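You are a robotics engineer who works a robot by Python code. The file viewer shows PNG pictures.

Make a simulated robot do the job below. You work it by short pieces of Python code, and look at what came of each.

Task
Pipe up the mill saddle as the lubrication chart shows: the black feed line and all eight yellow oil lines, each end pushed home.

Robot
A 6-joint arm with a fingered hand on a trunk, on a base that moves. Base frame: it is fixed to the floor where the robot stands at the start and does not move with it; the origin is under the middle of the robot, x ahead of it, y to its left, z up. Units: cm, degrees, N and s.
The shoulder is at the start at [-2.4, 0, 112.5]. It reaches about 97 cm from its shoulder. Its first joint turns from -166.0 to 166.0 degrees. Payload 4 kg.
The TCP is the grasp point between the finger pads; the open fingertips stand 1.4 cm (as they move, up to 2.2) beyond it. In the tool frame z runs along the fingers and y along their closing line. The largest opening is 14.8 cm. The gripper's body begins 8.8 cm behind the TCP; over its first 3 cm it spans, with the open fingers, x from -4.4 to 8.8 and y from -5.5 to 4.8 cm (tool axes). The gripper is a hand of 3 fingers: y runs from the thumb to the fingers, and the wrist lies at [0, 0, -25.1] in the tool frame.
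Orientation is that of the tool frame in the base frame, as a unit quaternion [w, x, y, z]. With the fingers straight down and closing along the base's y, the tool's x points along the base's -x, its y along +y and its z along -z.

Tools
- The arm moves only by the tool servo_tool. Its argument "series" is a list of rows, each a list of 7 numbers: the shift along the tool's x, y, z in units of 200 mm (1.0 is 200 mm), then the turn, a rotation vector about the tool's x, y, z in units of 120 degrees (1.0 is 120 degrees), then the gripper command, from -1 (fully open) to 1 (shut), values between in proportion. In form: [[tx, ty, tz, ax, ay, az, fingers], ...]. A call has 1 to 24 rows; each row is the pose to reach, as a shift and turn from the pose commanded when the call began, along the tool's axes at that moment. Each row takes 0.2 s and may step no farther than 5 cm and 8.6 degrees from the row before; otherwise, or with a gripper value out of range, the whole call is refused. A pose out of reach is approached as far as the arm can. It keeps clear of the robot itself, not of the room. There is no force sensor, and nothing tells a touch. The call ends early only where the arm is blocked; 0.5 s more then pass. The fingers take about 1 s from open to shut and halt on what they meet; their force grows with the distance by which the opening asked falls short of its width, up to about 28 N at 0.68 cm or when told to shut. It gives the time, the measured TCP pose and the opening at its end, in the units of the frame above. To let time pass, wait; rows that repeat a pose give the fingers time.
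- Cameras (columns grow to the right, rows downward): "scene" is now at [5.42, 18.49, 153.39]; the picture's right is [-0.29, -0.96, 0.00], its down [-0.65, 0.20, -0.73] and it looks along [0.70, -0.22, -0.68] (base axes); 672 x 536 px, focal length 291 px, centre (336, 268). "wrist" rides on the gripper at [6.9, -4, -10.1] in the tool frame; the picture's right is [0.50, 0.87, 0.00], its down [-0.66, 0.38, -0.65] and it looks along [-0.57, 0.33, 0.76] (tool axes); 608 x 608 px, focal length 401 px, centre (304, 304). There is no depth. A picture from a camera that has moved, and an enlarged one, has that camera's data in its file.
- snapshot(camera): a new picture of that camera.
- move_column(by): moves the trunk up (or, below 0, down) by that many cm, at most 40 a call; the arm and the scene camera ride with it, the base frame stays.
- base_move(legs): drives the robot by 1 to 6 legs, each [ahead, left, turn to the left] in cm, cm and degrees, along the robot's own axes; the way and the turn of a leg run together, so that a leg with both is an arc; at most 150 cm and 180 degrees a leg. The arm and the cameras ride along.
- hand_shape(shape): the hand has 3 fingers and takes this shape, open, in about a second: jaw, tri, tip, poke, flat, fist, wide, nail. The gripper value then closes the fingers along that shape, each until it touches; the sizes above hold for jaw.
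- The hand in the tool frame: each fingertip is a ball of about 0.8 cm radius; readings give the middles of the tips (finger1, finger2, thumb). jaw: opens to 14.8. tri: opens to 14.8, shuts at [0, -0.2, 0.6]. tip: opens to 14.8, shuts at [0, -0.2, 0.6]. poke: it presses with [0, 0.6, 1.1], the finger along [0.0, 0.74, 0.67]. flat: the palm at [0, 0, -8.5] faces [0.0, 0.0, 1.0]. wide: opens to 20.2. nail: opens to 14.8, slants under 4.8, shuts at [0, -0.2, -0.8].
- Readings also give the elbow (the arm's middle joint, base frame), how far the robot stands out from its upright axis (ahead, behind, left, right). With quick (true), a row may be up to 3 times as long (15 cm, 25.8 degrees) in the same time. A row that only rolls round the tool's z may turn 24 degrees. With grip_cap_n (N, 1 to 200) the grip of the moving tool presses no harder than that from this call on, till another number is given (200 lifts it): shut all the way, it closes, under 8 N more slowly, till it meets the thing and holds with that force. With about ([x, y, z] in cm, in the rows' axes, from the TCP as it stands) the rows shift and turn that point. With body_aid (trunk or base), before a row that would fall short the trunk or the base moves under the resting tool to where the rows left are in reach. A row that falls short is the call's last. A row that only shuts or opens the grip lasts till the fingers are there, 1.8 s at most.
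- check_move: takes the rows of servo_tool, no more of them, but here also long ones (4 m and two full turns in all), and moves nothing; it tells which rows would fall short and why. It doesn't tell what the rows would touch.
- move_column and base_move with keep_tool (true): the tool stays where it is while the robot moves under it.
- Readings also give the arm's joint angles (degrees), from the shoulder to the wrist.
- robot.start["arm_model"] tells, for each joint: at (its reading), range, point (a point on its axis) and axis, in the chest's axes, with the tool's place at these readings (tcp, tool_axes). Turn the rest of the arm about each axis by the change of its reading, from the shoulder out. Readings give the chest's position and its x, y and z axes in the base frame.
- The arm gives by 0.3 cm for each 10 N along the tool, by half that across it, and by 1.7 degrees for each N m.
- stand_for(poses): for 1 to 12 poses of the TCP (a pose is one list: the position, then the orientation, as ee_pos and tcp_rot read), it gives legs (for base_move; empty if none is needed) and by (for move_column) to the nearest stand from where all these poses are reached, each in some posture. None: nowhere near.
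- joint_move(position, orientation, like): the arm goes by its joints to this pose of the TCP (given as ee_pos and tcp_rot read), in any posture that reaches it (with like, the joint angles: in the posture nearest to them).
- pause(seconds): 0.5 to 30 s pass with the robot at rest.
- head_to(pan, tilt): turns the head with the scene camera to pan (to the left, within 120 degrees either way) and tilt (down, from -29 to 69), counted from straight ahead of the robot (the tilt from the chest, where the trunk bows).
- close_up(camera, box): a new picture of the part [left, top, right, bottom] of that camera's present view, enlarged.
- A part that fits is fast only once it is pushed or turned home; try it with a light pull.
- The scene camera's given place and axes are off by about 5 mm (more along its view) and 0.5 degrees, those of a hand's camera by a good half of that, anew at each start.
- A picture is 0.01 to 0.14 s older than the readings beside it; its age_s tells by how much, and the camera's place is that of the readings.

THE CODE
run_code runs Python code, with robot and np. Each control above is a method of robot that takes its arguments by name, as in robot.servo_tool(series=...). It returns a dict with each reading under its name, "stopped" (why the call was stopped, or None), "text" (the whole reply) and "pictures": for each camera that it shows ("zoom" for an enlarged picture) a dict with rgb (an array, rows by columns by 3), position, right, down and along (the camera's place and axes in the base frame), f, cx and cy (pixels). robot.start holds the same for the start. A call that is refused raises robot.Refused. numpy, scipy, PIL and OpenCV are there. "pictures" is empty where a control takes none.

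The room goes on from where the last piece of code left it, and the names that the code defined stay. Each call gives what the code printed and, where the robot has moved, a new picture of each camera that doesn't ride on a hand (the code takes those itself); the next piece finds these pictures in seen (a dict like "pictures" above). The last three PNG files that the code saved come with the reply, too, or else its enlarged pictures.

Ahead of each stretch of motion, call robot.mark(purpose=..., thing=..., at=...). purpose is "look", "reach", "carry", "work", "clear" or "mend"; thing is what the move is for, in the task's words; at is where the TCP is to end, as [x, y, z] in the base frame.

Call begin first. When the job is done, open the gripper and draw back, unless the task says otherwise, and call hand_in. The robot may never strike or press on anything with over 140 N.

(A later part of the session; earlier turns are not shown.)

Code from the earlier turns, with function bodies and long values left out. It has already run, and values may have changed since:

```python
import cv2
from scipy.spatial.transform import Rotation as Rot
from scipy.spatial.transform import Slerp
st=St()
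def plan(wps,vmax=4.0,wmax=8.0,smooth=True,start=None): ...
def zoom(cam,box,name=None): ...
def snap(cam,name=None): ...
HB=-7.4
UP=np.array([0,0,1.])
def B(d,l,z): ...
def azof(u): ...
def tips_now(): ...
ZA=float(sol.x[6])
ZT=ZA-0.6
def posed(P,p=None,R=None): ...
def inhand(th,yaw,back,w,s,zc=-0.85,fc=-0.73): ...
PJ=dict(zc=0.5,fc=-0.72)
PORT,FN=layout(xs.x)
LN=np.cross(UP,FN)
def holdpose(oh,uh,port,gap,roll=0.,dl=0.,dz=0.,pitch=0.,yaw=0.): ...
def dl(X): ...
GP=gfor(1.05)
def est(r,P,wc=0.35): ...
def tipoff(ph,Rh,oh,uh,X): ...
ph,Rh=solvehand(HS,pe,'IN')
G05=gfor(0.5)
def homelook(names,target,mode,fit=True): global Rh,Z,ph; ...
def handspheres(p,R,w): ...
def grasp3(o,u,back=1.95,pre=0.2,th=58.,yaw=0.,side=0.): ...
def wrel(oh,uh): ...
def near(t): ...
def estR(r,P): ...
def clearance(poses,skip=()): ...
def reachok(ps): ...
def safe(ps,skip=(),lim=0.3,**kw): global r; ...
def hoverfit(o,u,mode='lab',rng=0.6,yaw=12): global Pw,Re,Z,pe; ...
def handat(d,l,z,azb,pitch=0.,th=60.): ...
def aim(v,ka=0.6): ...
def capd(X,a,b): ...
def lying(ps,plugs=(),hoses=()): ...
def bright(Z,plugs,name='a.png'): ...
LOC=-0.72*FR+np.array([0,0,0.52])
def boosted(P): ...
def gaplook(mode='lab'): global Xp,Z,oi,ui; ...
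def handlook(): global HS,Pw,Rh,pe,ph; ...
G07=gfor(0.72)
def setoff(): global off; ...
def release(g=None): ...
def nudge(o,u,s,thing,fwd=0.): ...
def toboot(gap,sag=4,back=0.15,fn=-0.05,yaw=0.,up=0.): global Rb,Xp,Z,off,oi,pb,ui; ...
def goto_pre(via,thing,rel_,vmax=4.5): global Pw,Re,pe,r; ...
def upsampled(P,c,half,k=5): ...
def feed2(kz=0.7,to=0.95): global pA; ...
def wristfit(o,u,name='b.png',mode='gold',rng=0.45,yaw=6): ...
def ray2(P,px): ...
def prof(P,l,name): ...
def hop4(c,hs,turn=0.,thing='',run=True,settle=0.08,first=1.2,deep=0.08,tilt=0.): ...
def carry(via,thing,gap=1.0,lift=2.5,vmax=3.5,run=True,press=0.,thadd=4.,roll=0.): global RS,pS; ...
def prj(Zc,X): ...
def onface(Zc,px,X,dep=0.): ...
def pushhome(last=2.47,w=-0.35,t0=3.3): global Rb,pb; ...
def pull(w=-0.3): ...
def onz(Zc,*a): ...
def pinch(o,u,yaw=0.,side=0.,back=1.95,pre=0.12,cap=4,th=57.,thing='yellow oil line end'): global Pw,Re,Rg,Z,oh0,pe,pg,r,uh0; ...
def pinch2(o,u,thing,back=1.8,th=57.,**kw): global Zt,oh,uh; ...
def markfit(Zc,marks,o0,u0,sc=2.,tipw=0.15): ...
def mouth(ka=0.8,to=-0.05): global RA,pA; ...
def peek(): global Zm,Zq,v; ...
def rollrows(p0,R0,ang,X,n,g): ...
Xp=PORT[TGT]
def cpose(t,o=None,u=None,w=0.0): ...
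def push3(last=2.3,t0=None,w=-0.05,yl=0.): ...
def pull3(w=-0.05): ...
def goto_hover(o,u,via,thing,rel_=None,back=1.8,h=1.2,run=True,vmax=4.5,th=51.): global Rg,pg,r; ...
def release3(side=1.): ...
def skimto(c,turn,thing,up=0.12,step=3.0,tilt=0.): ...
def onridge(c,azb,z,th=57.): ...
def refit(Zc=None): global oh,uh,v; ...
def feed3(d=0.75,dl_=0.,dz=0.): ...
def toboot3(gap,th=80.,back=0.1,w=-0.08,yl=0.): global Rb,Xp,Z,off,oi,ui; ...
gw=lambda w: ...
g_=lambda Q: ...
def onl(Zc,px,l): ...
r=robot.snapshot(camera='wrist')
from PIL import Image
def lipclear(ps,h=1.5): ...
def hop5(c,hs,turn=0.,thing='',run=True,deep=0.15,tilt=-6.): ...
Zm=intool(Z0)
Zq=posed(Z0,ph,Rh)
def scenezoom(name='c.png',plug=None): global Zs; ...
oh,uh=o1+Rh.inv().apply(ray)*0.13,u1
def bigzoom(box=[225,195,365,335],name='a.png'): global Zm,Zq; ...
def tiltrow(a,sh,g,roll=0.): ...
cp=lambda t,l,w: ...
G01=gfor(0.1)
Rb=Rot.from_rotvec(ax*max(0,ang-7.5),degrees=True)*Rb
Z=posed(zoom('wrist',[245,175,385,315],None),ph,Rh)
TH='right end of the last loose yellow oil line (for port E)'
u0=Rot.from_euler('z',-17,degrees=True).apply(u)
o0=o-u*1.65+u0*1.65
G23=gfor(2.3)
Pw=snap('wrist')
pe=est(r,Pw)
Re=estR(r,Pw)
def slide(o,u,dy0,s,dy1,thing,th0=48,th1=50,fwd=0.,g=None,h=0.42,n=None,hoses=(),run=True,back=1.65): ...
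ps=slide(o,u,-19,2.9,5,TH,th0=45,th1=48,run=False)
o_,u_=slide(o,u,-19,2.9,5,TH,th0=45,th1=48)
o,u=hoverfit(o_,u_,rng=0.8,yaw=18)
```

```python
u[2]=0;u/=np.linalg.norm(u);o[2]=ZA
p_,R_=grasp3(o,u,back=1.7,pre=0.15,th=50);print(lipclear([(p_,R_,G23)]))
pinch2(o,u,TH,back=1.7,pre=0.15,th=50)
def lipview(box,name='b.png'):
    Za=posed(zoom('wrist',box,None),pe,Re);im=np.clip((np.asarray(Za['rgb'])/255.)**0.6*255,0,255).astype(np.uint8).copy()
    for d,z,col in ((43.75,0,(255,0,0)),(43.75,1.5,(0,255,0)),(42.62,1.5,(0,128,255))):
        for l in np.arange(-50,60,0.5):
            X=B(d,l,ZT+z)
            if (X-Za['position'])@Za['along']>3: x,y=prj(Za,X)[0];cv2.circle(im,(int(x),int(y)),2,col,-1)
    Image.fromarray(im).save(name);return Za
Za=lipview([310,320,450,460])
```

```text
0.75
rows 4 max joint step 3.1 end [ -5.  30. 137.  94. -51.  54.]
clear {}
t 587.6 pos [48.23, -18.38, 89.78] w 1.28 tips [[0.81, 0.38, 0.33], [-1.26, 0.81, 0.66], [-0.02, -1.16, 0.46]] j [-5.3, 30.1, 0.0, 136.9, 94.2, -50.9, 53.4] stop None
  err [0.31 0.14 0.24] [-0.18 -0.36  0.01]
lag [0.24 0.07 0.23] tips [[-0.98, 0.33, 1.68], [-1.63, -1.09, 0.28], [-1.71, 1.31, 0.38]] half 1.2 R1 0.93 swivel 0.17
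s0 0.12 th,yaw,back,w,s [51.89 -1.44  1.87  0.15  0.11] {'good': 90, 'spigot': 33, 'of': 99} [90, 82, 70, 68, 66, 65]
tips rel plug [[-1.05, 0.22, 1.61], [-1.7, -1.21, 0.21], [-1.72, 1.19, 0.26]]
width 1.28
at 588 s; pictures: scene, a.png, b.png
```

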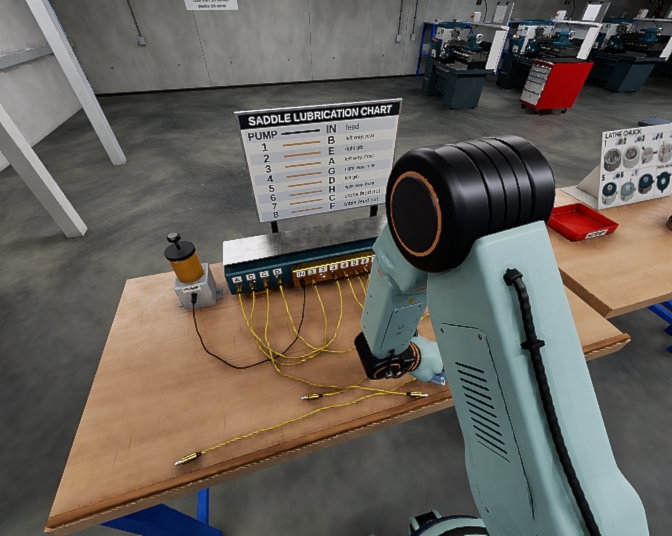

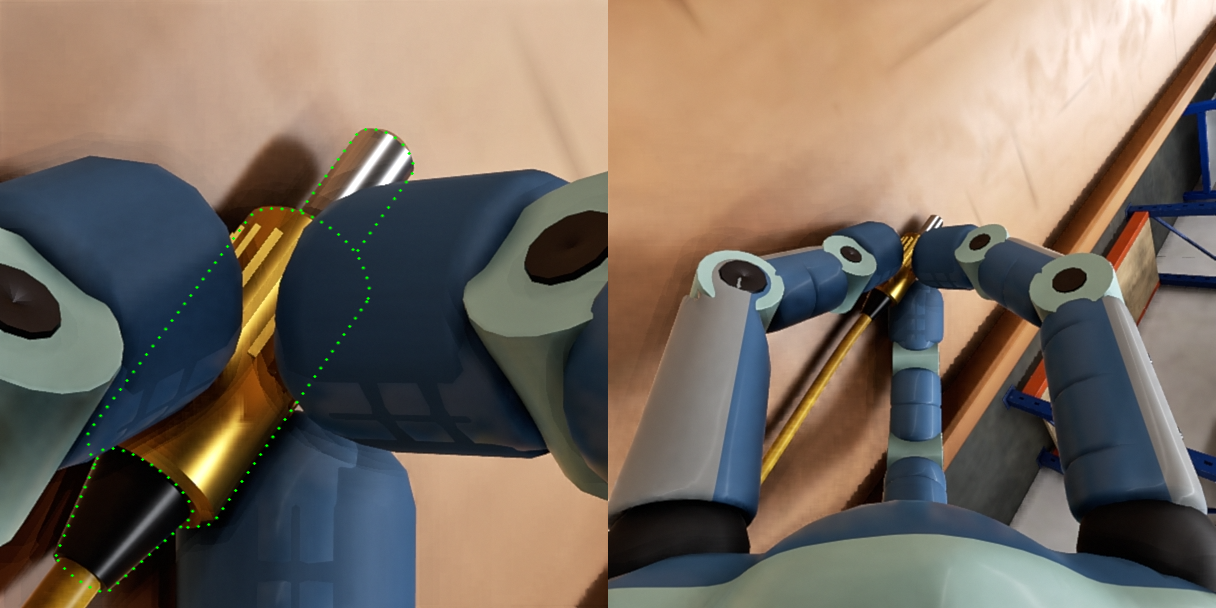

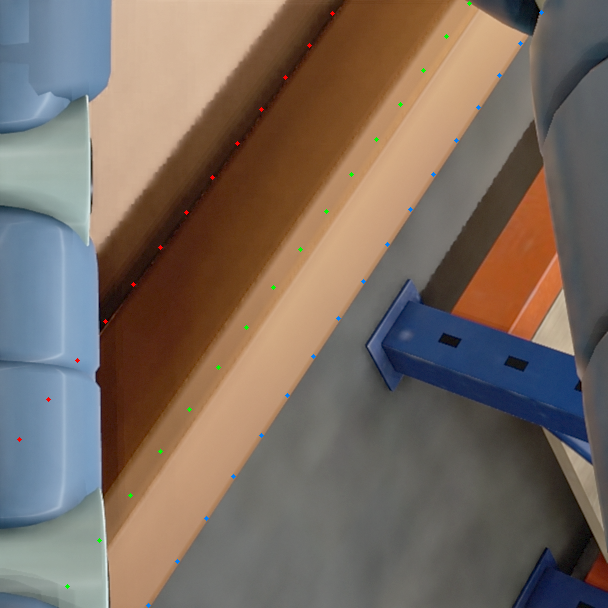

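```python
az=azof(Re.apply(uh))-HB;print(az)
hop5(B(43.08,-12.0,ZA),1.5,turn=-93-az,thing=TH)
```

```text
-82.88649342250848
[[0.0, 1.31, 0.05], [1.2, 2.65, 0.4], [5.78, 2.95, 0.8], [6.8, 2.5, 1.0], [6.8, 1.95, 1.0], [6.8, 1.5, 1.0]] lip [np.float64(1.36), np.float64(1.78), np.float64(0.68), np.float64(0.32), np.float64(-0.15), np.float64(-0.37)]
rows 6 max joint step 6.5 end [-10.  32. 142. 103. -57.  62.]
clear {}
t 589.3 pos [41.26, -17.41, 90.86] w 1.35 tips [[0.93, 0.57, 0.36], [-1.11, 0.94, 0.58], [0.0, -1.26, 0.5]] j [-9.3, 31.2, 0.0, 141.9, 103.5, -57.2, 61.3] stop None
  err [ 0.02 -0.1   0.43] [-0.2  -0.17 -0.16]
lag [ 0.02 -0.1   0.46]
s0 0.03 th,yaw,back,w,s [57.    1.98  1.94 -0.29  0.03] {'good': 74, 'spigot': 21, 'of': 82} [74, 55, 55, 54, 53, 45]
tips rel plug [[-1.06, -0.02, 1.27], [-1.77, -1.2, -0.17], [-1.95, 1.22, -0.22]]
width 1.35
at 589 s; pictures: scene, a.png
```

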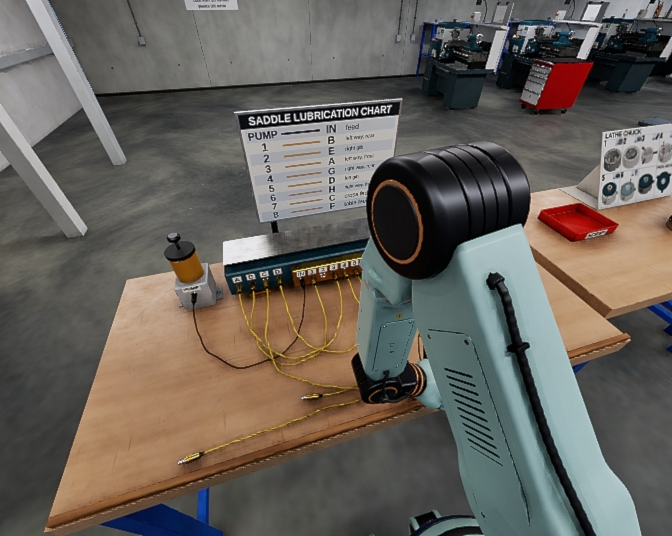

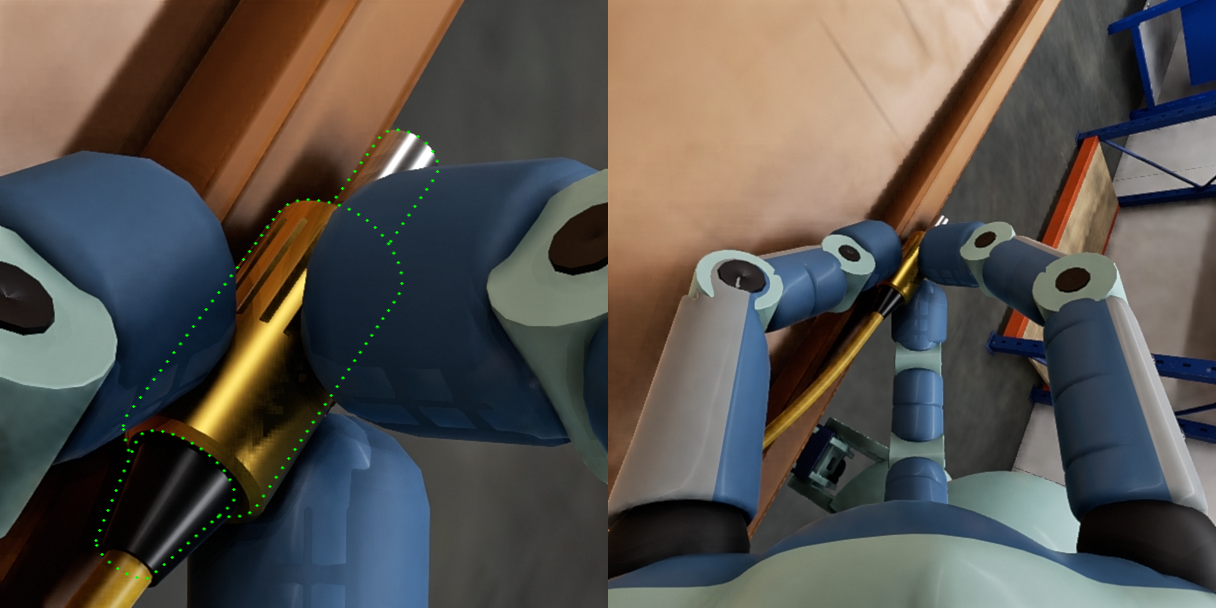

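```python
TGT='E';zp=PORT['F'][2]-ZT;print(dl(PORT['F']),dl(PORT['E']),zp)
HF=[B(81.7,-20.2,ZT+zp),B(79,-20,ZT+zp-0.4),B(76,-19,ZT+zp-1.6),B(72.6,-17.1,ZT+3),B(69,-14.6,ZT+1.2)]
def hoseclear(ps,H):
    m=(9,)
    for p,R,g in ps:
        X,rad=handspheres(p,R,(1-g)*7.4);dv=np.min([capd(X,a,b) for a,b in zip(H[:-1],H[1:])],0)-0.23-rad;m=min(m,(round(float(dv.min()),2),int(dv.argmin())))
    return m
for thh in (58,64):
  o_,u_=inhand(thh,2,1.9,-0.4,0,**PJ)
  for roll in (14,0,-14,-22,-30):
    p,R=holdpose(o_,u_,PORT[TGT],gap=0.65,roll=roll);print(thh,roll,hoseclear([(p,R,G07),(p-FN*1.5,R,G07)],HF),end=' ');clearance([(p,R,G07)])
```

```text
[ 85.31 -20.24  93.85] [ 85.3  -16.56  93.85] 5.8036767430184
58 14 (-1.15, 18) clear {'manifold': (1.6, 0, 26), 'saddle': (0.71, 0, 0), 'table': (2.71, 0, 0), 'plugF': (0.61, 0, 15)}
58 0 (-0.38, 18) clear {'manifold': (1.55, 0, 27), 'saddle': (0.71, 0, 0), 'table': (2.71, 0, 0), 'plugF': (0.49, 0, 15)}
58 -14 (0.25, 17) clear {'manifold': (1.59, 0, 27), 'saddle': (0.71, 0, 0), 'table': (2.71, 0, 0), 'plugF': (0.65, 0, 15)}
58 -22 (0.64, 17) clear {'manifold': (1.51, 0, 5), 'saddle': (0.71, 0, 0), 'table': (2.71, 0, 0), 'plugF': (0.84, 0, 15)}
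58 -30 (0.93, 15) clear {'manifold': (0.84, 0, 6), 'saddle': (0.71, 0, 0), 'table': (2.71, 0, 0), 'plugF': (1.05, 0, 14)}
64 14 (-0.86, 18) clear {'manifold': (1.59, 0, 26), 'saddle': (0.88, 0, 0), 'table': (2.88, 0, 0), 'plugF': (0.72, 0, 15)}
64 0 (-0.75, 18) clear {'manifold': (1.57, 0, 27), 'saddle': (0.88, 0, 0), 'table': (2.88, 0, 0), 'plugF': (0.52, 0, 15)}
64 -14 (-0.0, 17) clear {'manifold': (1.65, 0, 27), 'saddle': (0.88, 0, 0), 'table': (2.88, 0, 0), 'plugF': (0.58, 0, 15)}
64 -22 (0.37, 17) clear {'manifold': (1.57, 0, 5), 'saddle': (0.88, 0, 0), 'table': (2.88, 0, 0), 'plugF': (0.73, 0, 15)}
64 -30 (0.75, 17) clear {'manifold': (1.02, 0, 5), 'saddle': (0.88, 0, 0), 'table': (2.88, 0, 0), 'plugF': (0.94, 0, 15)}
at 589 s; pictures: none, as the robot has not moved
```

```python
via=[handat(52,-13,ZT+7,-72,th=58),handat(67,-15,ZT+9,-25,th=62)]
ps=carry(via,TH,roll=-22,thadd=7,run=False);print(hoseclear(ps,HF))
assert reachok(ps) and hoseclear(ps,HF)[0]>0.2
carry(via,TH,roll=-22,thadd=7)
```

```text
[[-9.0, 31.0, 142.0, 104.0, -57.0, 61.0], [-9.0, 25.0, 143.0, 95.0, -58.0, 54.0], [-4.0, 22.0, 143.0, 71.0, -57.0, 53.0], [6.0, 22.0, 143.0, 39.0, -54.0, 56.0], [17.0, 24.0, 137.0, 7.0, -51.0, 59.0], [21.0, 32.0, 127.0, -8.0, -51.0, 50.0], [22.0, 38.0, 114.0, -18.0, -46.0, 45.0]] 11.5
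rows 19 max joint step 11.5 end [ 21.  39. 112. -17. -45.  46.]
True
clear {'manifold': (2.14, 18, 3), 'plugF': (1.52, 18, 13), 'saddle': (2.47, 18, 0)}
(0.55, 15)
rows 19 max joint step 11.5 end [ 21.  39. 112. -17. -45.  46.]
[[-9.0, 31.0, 142.0, 104.0, -57.0, 61.0], [-9.0, 25.0, 143.0, 95.0, -58.0, 54.0], [-4.0, 22.0, 143.0, 71.0, -57.0, 53.0], [6.0, 22.0, 143.0, 39.0, -54.0, 56.0], [17.0, 24.0, 137.0, 7.0, -51.0, 59.0], [21.0, 32.0, 127.0, -8.0, -51.0, 50.0], [22.0, 38.0, 114.0, -18.0, -46.0, 45.0]] 11.5
rows 19 max joint step 11.5 end [ 21.  39. 112. -17. -45.  46.]
clear {'manifold': (2.14, 18, 3), 'plugF': (1.52, 18, 13), 'saddle': (2.47, 18, 0)}
t 593.6 pos [78.1, -26.67, 94.42] w 1.4 tips [[0.82, 0.55, 0.31], [-1.14, 0.78, 0.53], [0.0, -1.26, 0.5]] j [21.4, 39.4, 0.0, 111.8, -17.3, -44.9, 45.4] stop None
  err [-0.07 -0.05  0.05] [-0.01  0.09 -0.3 ]
[('8', np.float64(1.01)), ('E', np.float64(1.0))]
dp [ 0.    0.07 -0.01] dr [-0.01 -0.   -0.01] res [-0.2, -0.4, 0.0, 0.0]
s0 0.06 th,yaw,back,w,s [64.12  4.07  1.97 -0.28  0.05] {'good': 69, 'spigot': 15, 'of': 77} [69, 69, 58, 57, 53, 52]
tip: depth -1.01 left -0.15 up 0.08 yaw -2.0 pitch 0.7
lag [-0.03 -0.01  0.03] width 1.4
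at 594 s; pictures: scene, a.png
```

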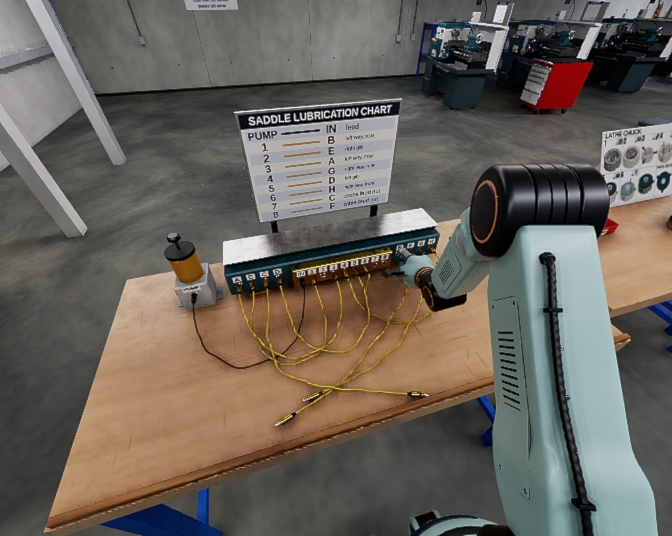

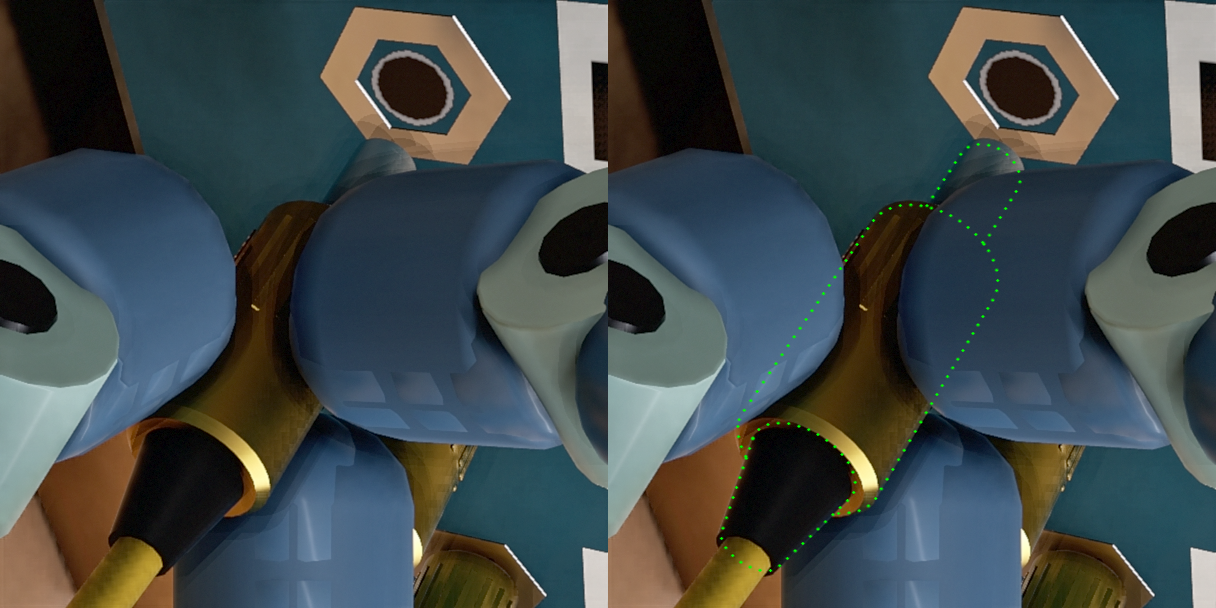

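```python
bigzoom([228,190,368,330]);qs=scenezoom(plug=(ph+Rh.apply(oh),Rh.apply(uh)))
```

```text
bore px [[929. 133.]] tip px [[870. 296.]]
bore px [[211. 151.]] axes [[-66.0, -93.0], [-139.0, 28.0], [22.0, -118.0]]
at 594 s; pictures: a.png, c.png
```

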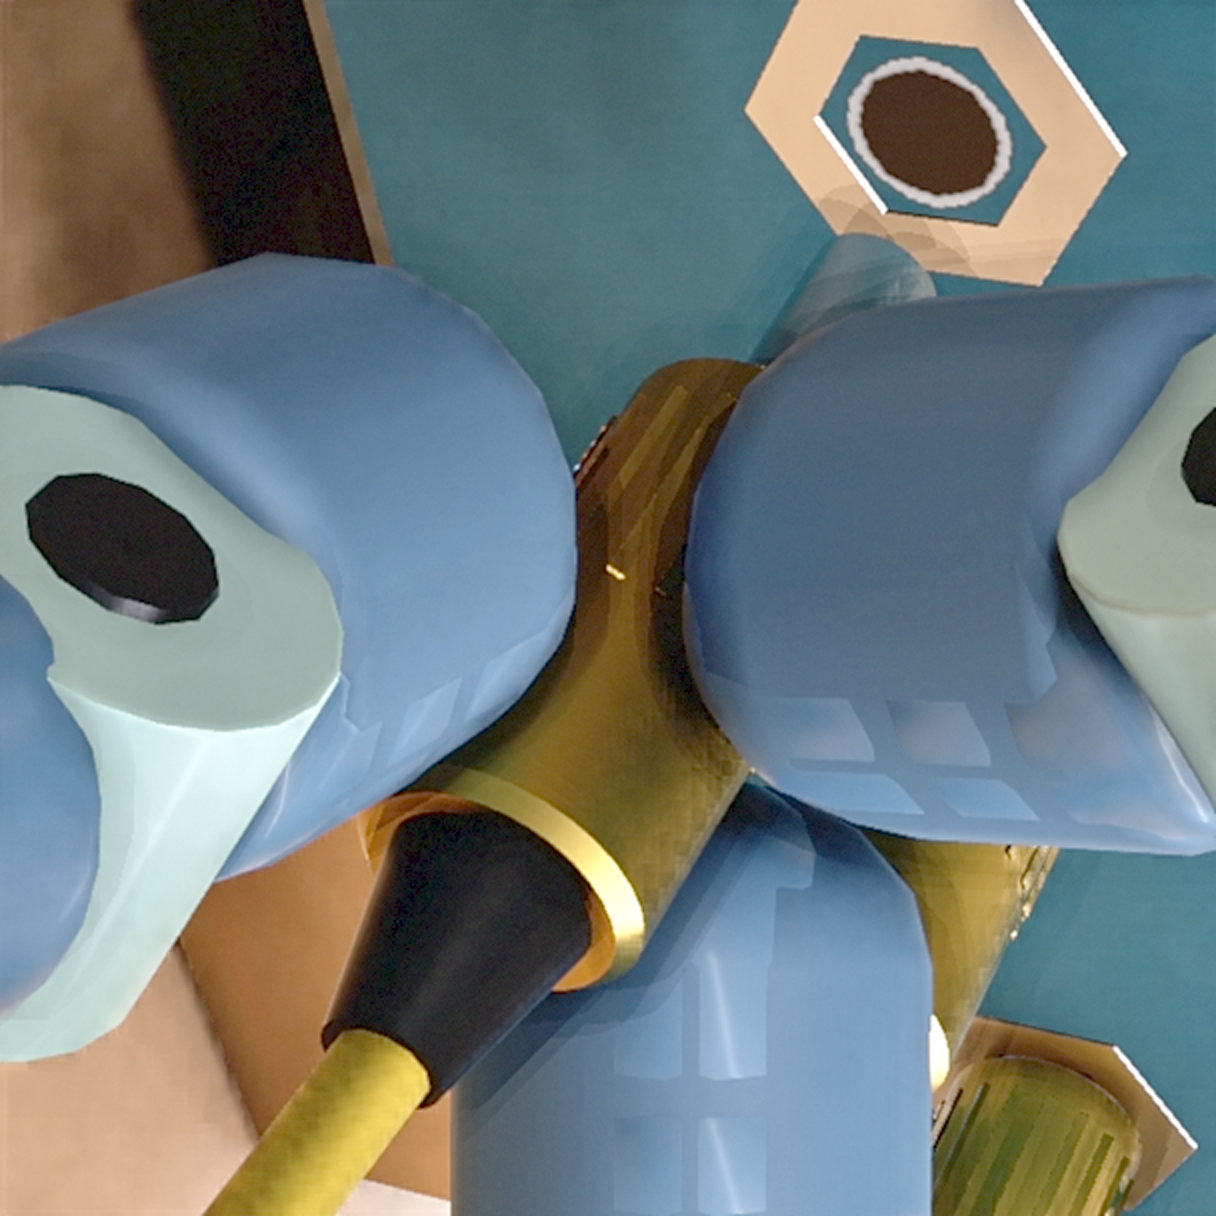

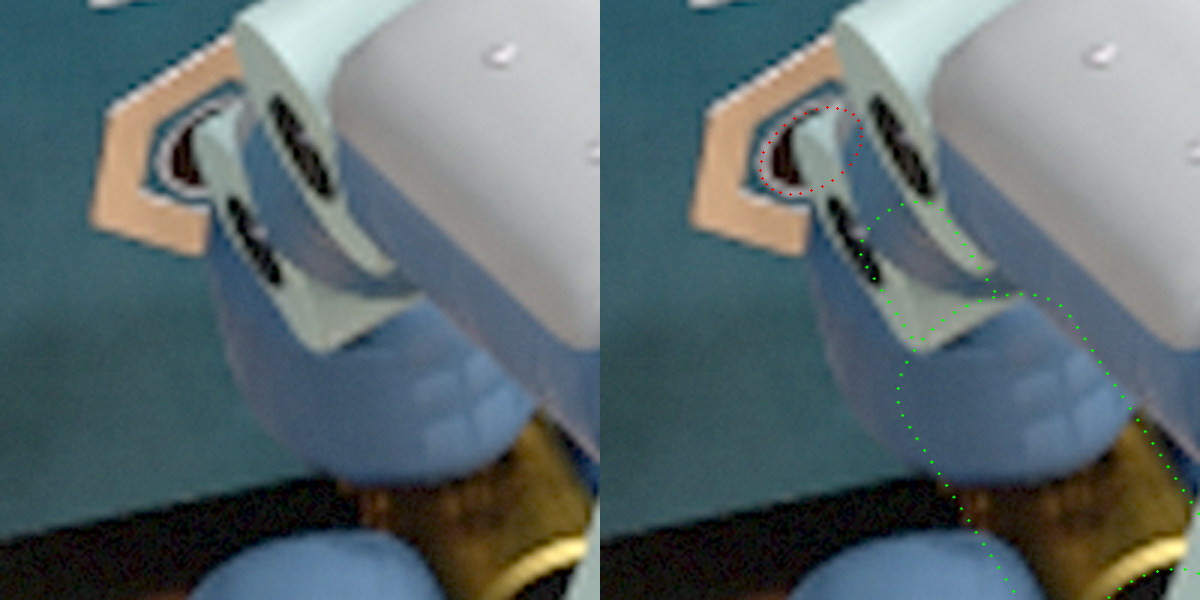

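```python
marks={0:[(752,357),(790,302),(820,258),(838,237),(862,233),(895,243),(920,265),(935,290)],
1:[(635,392),(660,367),(700,358),(745,362),(358,820),(368,860),(565,991),(605,985),(635,965),(680,892),(735,795)],
2:[(321,1035),(345,968),(378,868),(432,1106),(490,1050),(545,995)]}
oh,uh=markfit(Zm,marks,oh,uh,sc=2,tipw=0.3);v=tipoff(ph,Rh,oh,uh,PORT[TGT]);wrel(oh,uh)
pA,RA=aim(v,0.9);cam=RA.apply(st.R.inv().apply(Zq['position']-ph))+pA+(ph-st.p);ray=PORT[TGT]-cam;ray/=ray@FN;print((ray@np.c_[FN,LN,UP]).round(2))
robot.mark(purpose='work',thing='yellow oil line end into port E',at=(pA+FN*0.7).tolist())
safe([(pA+ray*k,RA,GP) for k in (-0.7,-0.35)],lim=-0.3)
handlook();v=tipoff(ph,Rh,oh,uh,PORT[TGT]);bigzoom([228,190,368,330])
```

```text
[63.57  3.97  1.79 -0.47 -0.09] [-0.5, -0.9, -1.1, 0.2, 0.3, 0.1, -0.6, -0.5, 0.4, 1.2, 0.3, 0.1, -0.1, 0.0, 0.5, 0.2, 0.0, 0.1, -0.7, 0.1, -0.6, -0.2, 0.4, -0.2, -0.8, -0.2, 0.5, -0.4]
tip: depth -1.19 left 0.08 up 0.22 yaw -1.7 pitch 1.1
tips rel plug [[-1.02, -0.06, 1.19], [-1.56, -1.31, -0.45], [-1.72, 1.07, -0.37]]
[ 1.   -0.82 -0.5 ]
rows 2 max joint step 2.7 end [ 21.  40. 110. -20. -42.  47.]
clear {'manifold': (1.54, 0, 3), 'saddle': (1.62, 1, 0), 'plugF': (1.16, 1, 14)}
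t 594.6 pos [78.99, -26.54, 94.34] w 1.2 tips [[0.85, 0.54, 0.39], [-1.14, 0.78, 0.53], [0.03, -1.35, 0.56]] j [21.5, 39.8, 0.0, 109.7, -20.4, -42.7, 47.1] stop None
  err [-0.04  0.07 -0.05] [-0.23 -0.09  0.12]
dp [ 0.03  0.09 -0.01] dr [-0.   -0.   -0.01] res [-0.1, -0.4]
['8'] lag [ 0.04  0.07 -0.04] width 1.2
tip: depth -0.28 left 0.36 up 0.11 yaw -0.2 pitch 0.1
bore px [[889. 311.]] tip px [[879. 285.]]
at 595 s; pictures: scene, a.png
```

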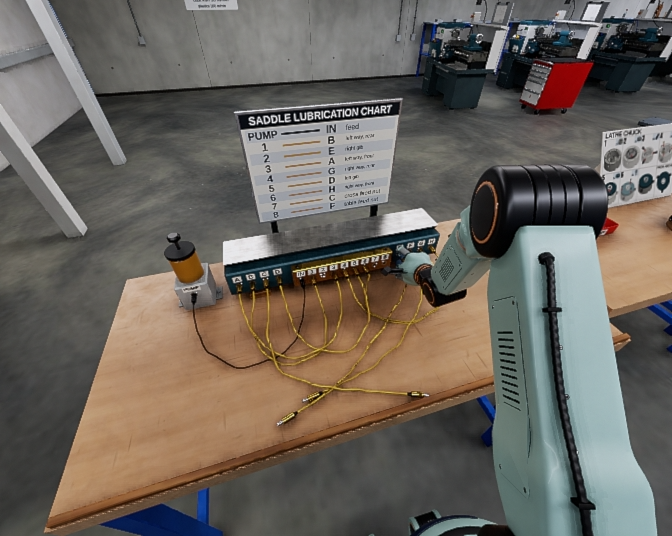

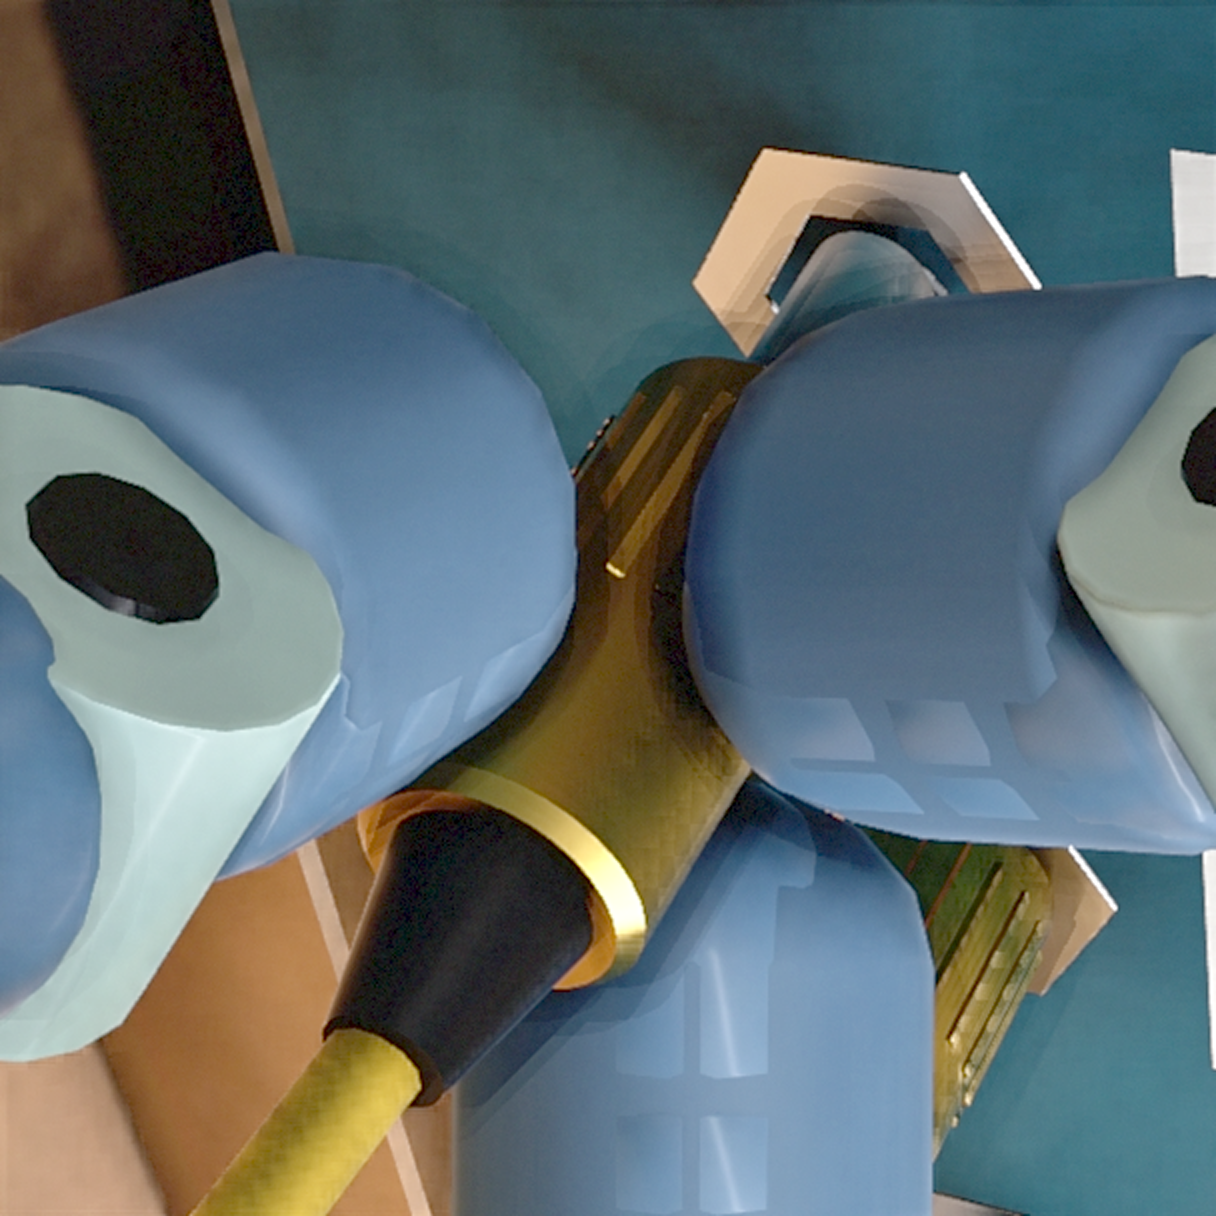

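```python
pA=st.p-FN*v[0]-LN*v[1]-UP*v[2]
safe([(pA+ray*k,RA,GP) for k in (-0.22,-0.08,0.04)],lim=-0.3)
handlook();v=tipoff(ph,Rh,oh,uh,PORT[TGT]);bigzoom([228,190,368,330])
```

```text
rows 3 max joint step 0.4 end [ 22.  40. 109. -21. -42.  48.]
clear {'manifold': (1.79, 0, 5), 'saddle': (1.3, 2, 0), 'plugF': (0.64, 2, 14)}
t 595.4 pos [79.21, -27.01, 94.32] w 1.2 tips [[0.85, 0.54, 0.39], [-1.15, 0.8, 0.61], [0.03, -1.35, 0.56]] j [21.8, 40.2, 0.0, 108.7, -21.2, -42.2, 47.6] stop None
  err [-0.08  0.03  0.06] [-0.32 -0.12  0.07]
dp [ 0.02  0.13 -0.04] dr [-0.01  0.   -0.  ] res [-0.2, -0.5]
['8'] lag [0.01 0.05 0.09] width 1.2
tip: depth 0.00 left -0.05 up 0.10 yaw -0.2 pitch 0.1
bore px [[855. 272.]] tip px [[879. 285.]]
at 596 s; pictures: scene, a.png
```

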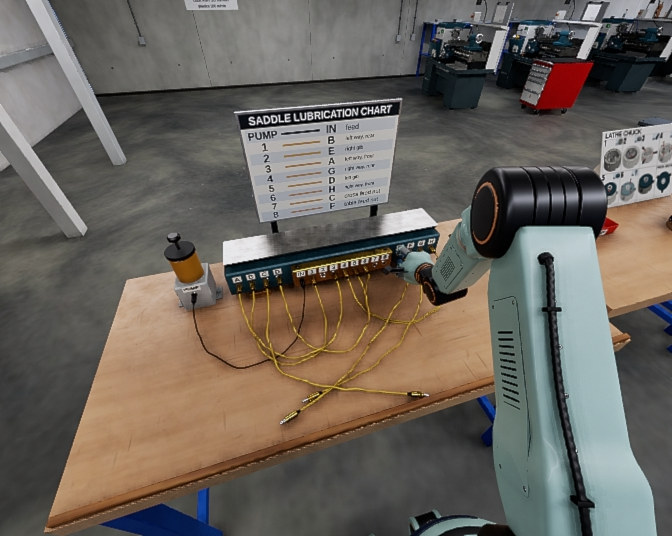

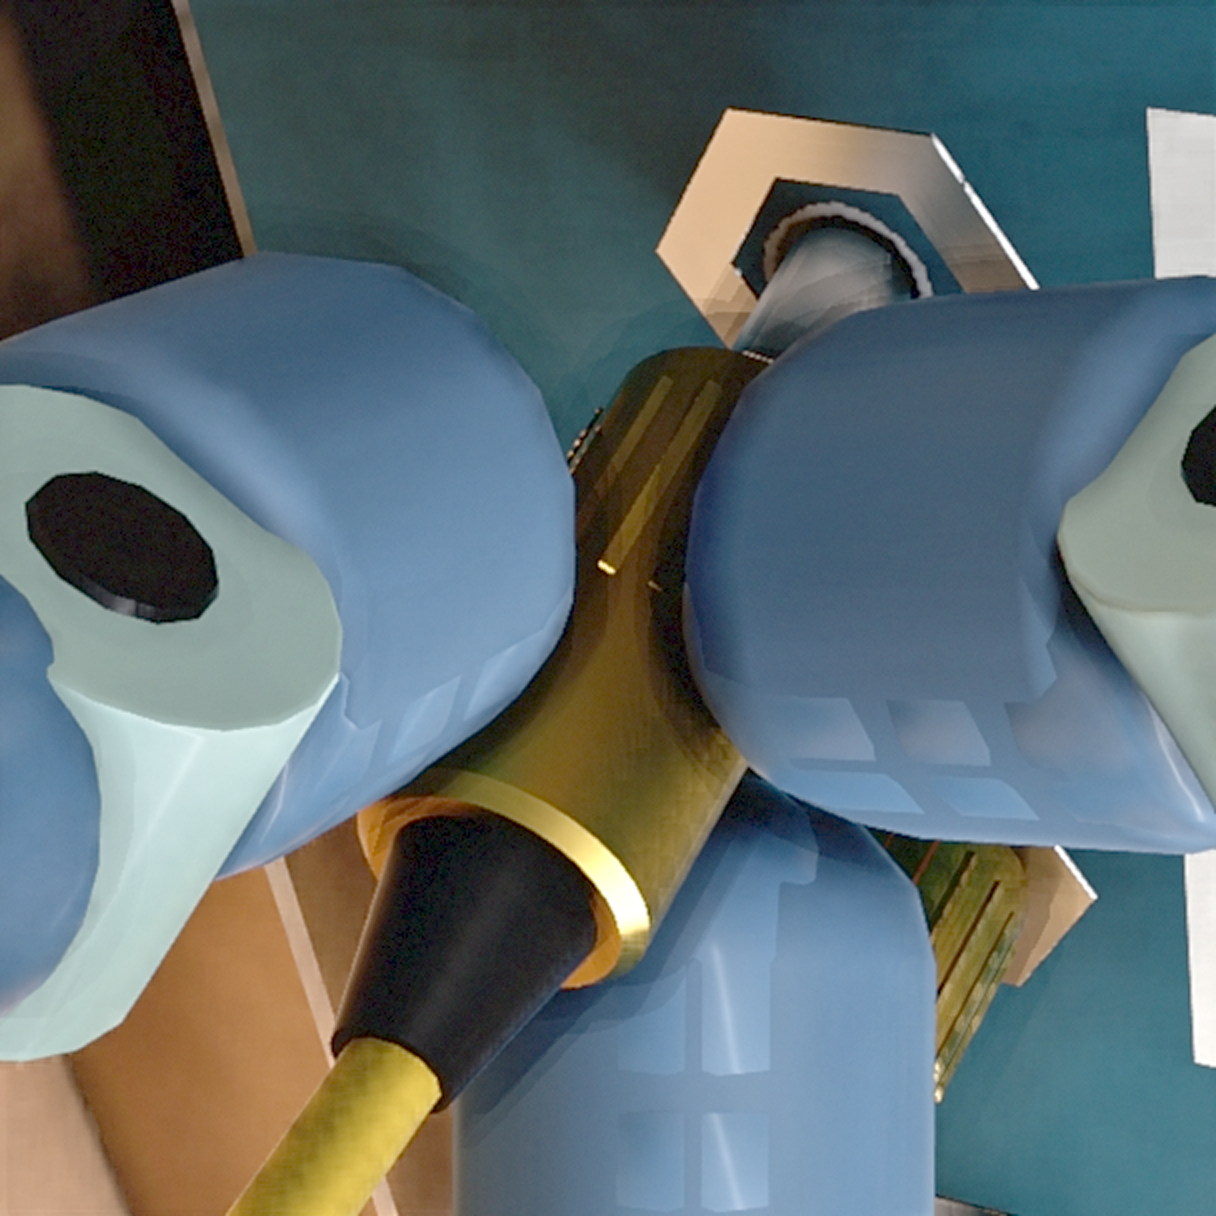

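```python
feed3(0.65,dl_=0.12,dz=-0.02)
```

```text
rows 4 max joint step 0.5 end [ 21.  41. 108. -21. -41.  48.]
clear {'manifold': (1.63, 3, 5), 'saddle': (0.72, 3, 0), 'plugF': (0.53, 3, 15), 'table': (2.72, 3, 0)}
t 596.8 pos [79.8, -26.93, 94.48] w 1.16 tips [[0.75, 0.43, 0.29], [-1.08, 0.8, 0.46], [0.03, -1.35, 0.56]] j [21.4, 40.5, 0.0, 107.8, -20.8, -41.6, 47.6] stop None
  err [-0.15  0.07  0.24] [-0.27 -0.16 -0.02]
dp [ 0.02  0.1  -0.03] dr [-0.01 -0.   -0.01] res [-0.1, -0.4]
['8'] lag [-0.11  0.11  0.17] width 1.16
gap 0.79 sag -2.0 yaw -2.5 {'n': 173, 'good': 43, 'rms': 0.006298761061807572} 0.2
tips [[-1.2, 0.4, 1.04], [-1.49, -1.28, 0.33], [-1.62, 0.82, -0.67]]
at 597 s; pictures: scene, a.png
```

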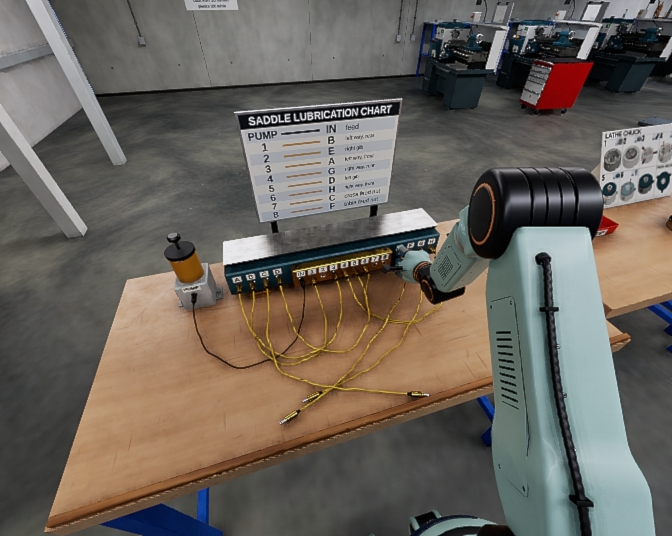

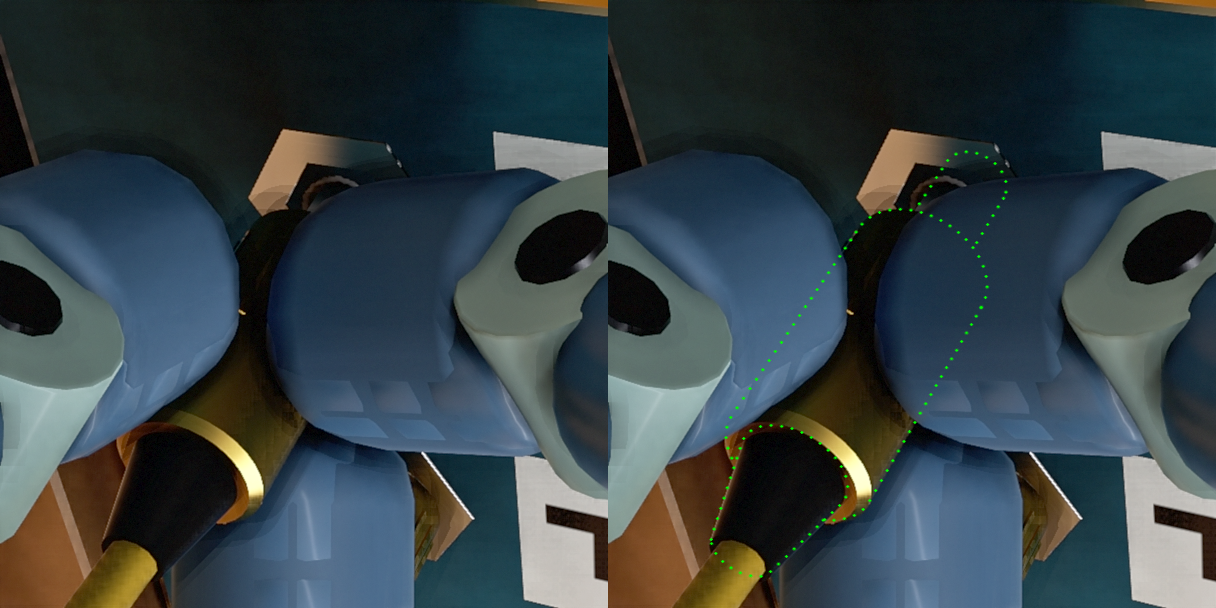

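```python
p0=st.p.copy();safe([(p0+FN*0.1-LN*0.06-UP*0.12,RA,G07),(p0+FN*0.27-LN*0.07-UP*0.15,RA,G07)],lim=-0.3);handlook();gaplook()
```

```text
rows 2 max joint step 0.6 end [ 21.  41. 107. -21. -41.  48.]
clear {'manifold': (1.64, 1, 6), 'saddle': (0.45, 1, 0), 'table': (2.45, 1, 0), 'plugF': (0.3, 1, 15)}
t 597.5 pos [79.94, -26.87, 94.29] w 1.16 tips [[0.75, 0.43, 0.29], [-1.18, 0.73, 0.53], [0.03, -1.35, 0.56]] j [21.3, 40.8, 0.0, 107.3, -20.8, -41.4, 47.7] stop None
  err [-0.27  0.24  0.2 ] [-0.27 -0.16 -0.02]
dp [ 0.02  0.05 -0.  ] dr [-0.   -0.   -0.01] res [-0.0, -0.2]
['8'] lag [-0.19  0.19  0.23] width 1.16
gap 0.72 sag -1.2 yaw -4.0 {'n': 172, 'good': 41, 'rms': 0.006011930984707519} 0.207
tips [[-1.13, 0.36, 1.07], [-1.39, -1.33, 0.26], [-1.58, 0.77, -0.74]]
at 598 s; pictures: scene, a.png
```

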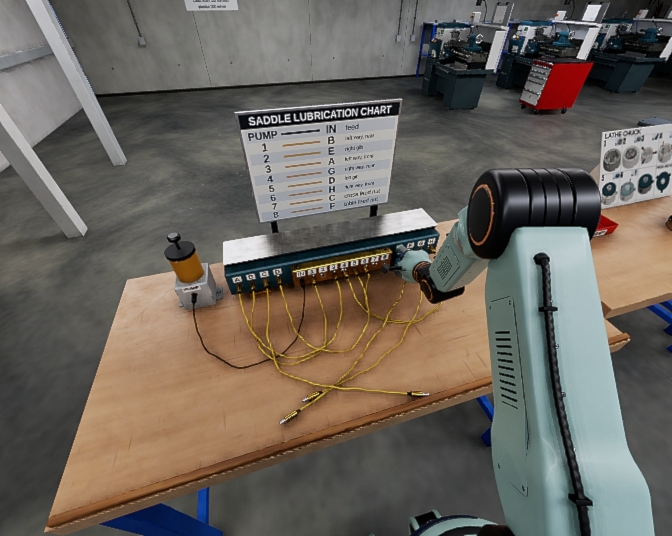

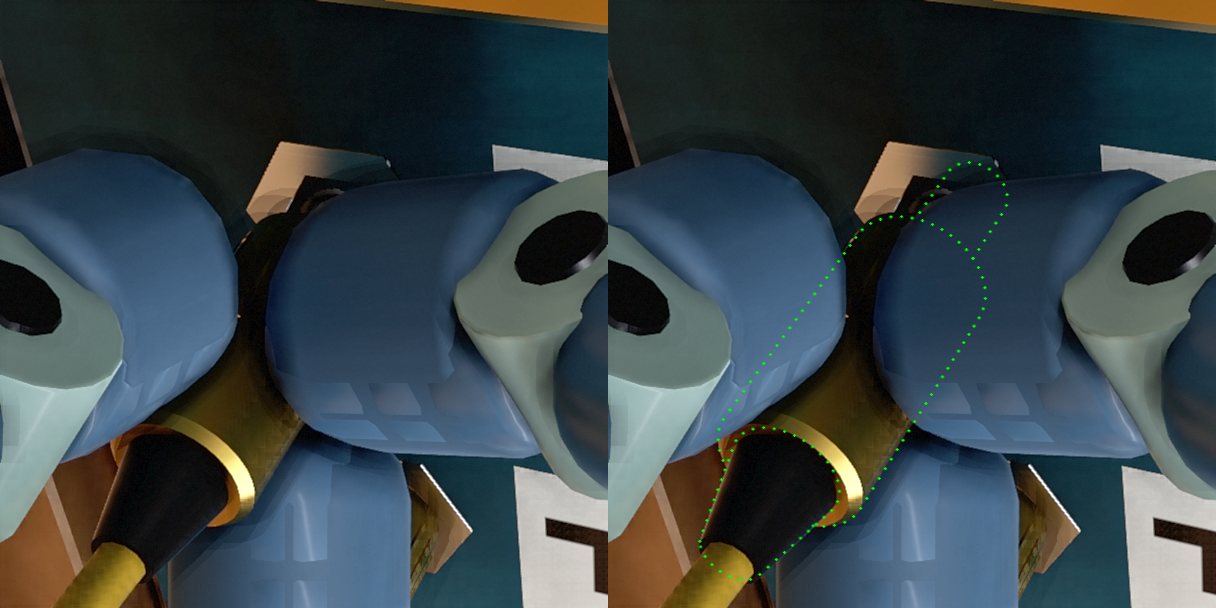

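```python
toboot3(0.85,w=-0.05)
print(hoseclear([(cpose(t),Rb,G01) for t in (4.3,3.3,2.3)],HF))
```

```text
rows 3 max joint step 13.5 end [ 25.  47. 111. -24. -67.  46.]
clear {'manifold': (1.59, 0, 5), 'saddle': (0.3, 0, 0), 'table': (2.3, 0, 0), 'plugF': (0.01, 0, 15)}
t 598.9 pos [77.91, -26.75, 93.75] w 1.83 tips [[1.29, 0.72, 0.52], [-1.44, 0.81, 0.51], [0.0, -1.67, 0.68]] j [24.6, 47.6, 0.0, 111.2, -23.4, -66.9, 45.4] stop None
  err [ 0.16  0.11 -0.08] [-0.05 -0.15 -0.03]
dp [ 0.02  0.1  -0.02] dr [-0.01  0.    0.  ] res [-0.1, -0.4]
['8'] lag [ 0.1   0.25 -0.01] width 1.83
gap 0.67 sag 1.5 yaw -2.6 {'n': 156, 'good': 72, 'rms': 0.0074110098521141} 0.403
[[-3.75, 0.78, 1.24], [-4.18, -1.39, -0.26], [-4.21, 1.23, -1.46]] [[-4.1   0.18 -0.14]]
(-0.56, 18)
at 599 s; pictures: scene, a.png
```

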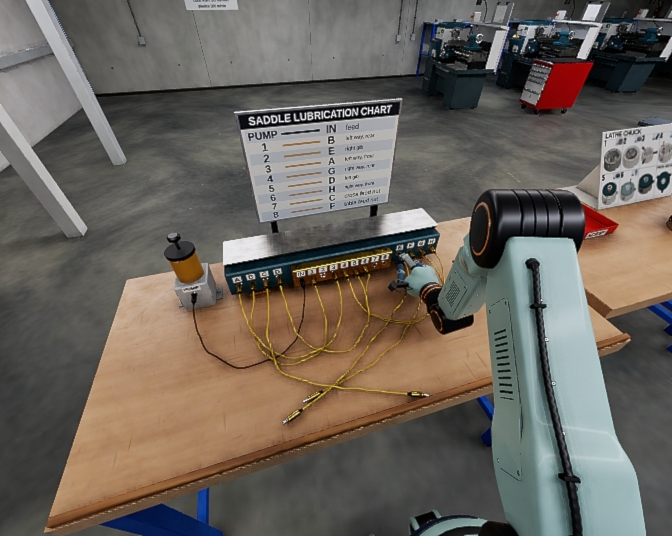

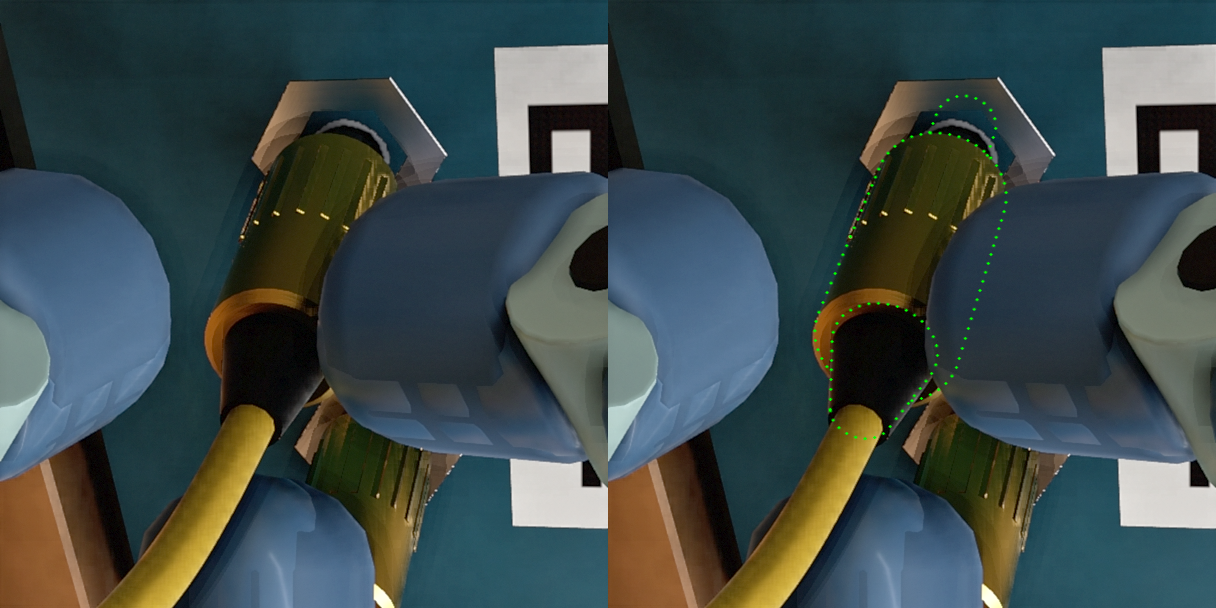

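```python
def shut(gap,l=0.08,w=-0.08):
    global Z
    robot.mark(purpose='work',thing='yellow oil line end in port '+TGT+' (push home)',at=cpose(2.25,w=0).tolist())
    p=cpose(gap+3.68,w=w)+LN*l;safe([(p,Rb,G05),(p,Rb,G01),(p,Rb,G01)],grip_cap_n=7,lim=-0.5);t=tips_now();Rr=np.linalg.norm(t[:,:2],axis=1);print('R',Rr.round(2),'width',r['width']);return Rr
def pushto(ts,w=-0.03,l=0.):
    safe([(cpose(t,w=w)+LN*l,Rb,G01) for t in ts],lim=-0.5);homelook(near(TGT),TGT,'gold');bright(Z,[(Xp,FN)])
def pull4(w=-0.03):
    robot.mark(purpose='work',thing='yellow oil line end in port '+TGT+' (light pull)',at=cpose(3.8,w=0).tolist());pushto((3.1,3.55,3.8),w=w)
Rr=shut(0.67)
if Rr.max()<1.05: pushto((4.0,3.65,3.3,2.95))
else: handlook();Z=posed(zoom('wrist',[245,175,385,315],None),ph,Rh);bright(Z,[(Xp-FN*0.67,FN)])
```

```text
rows 3 max joint step 0.4 end [ 25.  47. 112. -24. -67.  46.]
clear {'plugF': (1.65, 0, 13)}
t 600.4 pos [77.59, -26.79, 93.9] w 0.0 tips [[0.58, 0.33, 0.62], [-0.66, 0.45, 0.76], [0.01, -0.76, 0.68]] j [24.8, 47.6, 0.0, 111.6, -23.4, -67.2, 45.4] stop None
  err [-0.01  0.05  0.02] [-0.1  -0.14 -0.21]
R [0.83 0.77 0.78] width 0.0
rows 4 max joint step 0.9 end [ 24.  48. 109. -23. -65.  46.]
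clear {'plugF': (0.86, 3, 14), 'manifold': (2.5, 3, 26), 'saddle': (1.96, 3, 0)}
t 601.6 pos [78.18, -26.98, 93.88] w 0.0 tips [[0.62, 0.41, 0.53], [-0.47, 0.38, 0.67], [0.01, -0.71, 0.69]] j [24.5, 47.8, 0.0, 109.9, -23.5, -65.6, 46.0] stop None
  err [-0.8   0.11 -0.05] [ 0.03 -0.12  0.03]
dp [0.03 0.11 0.01] dr [ 0.01 -0.   -0.  ] res [0.0, -0.4]
['8'] lag [-0.66  0.11  0.07] tips [[-3.35, 0.18, 0.72], [-3.55, -0.65, 0.12], [-3.47, 0.37, -0.48]]
at 602 s; pictures: scene, a.png
```

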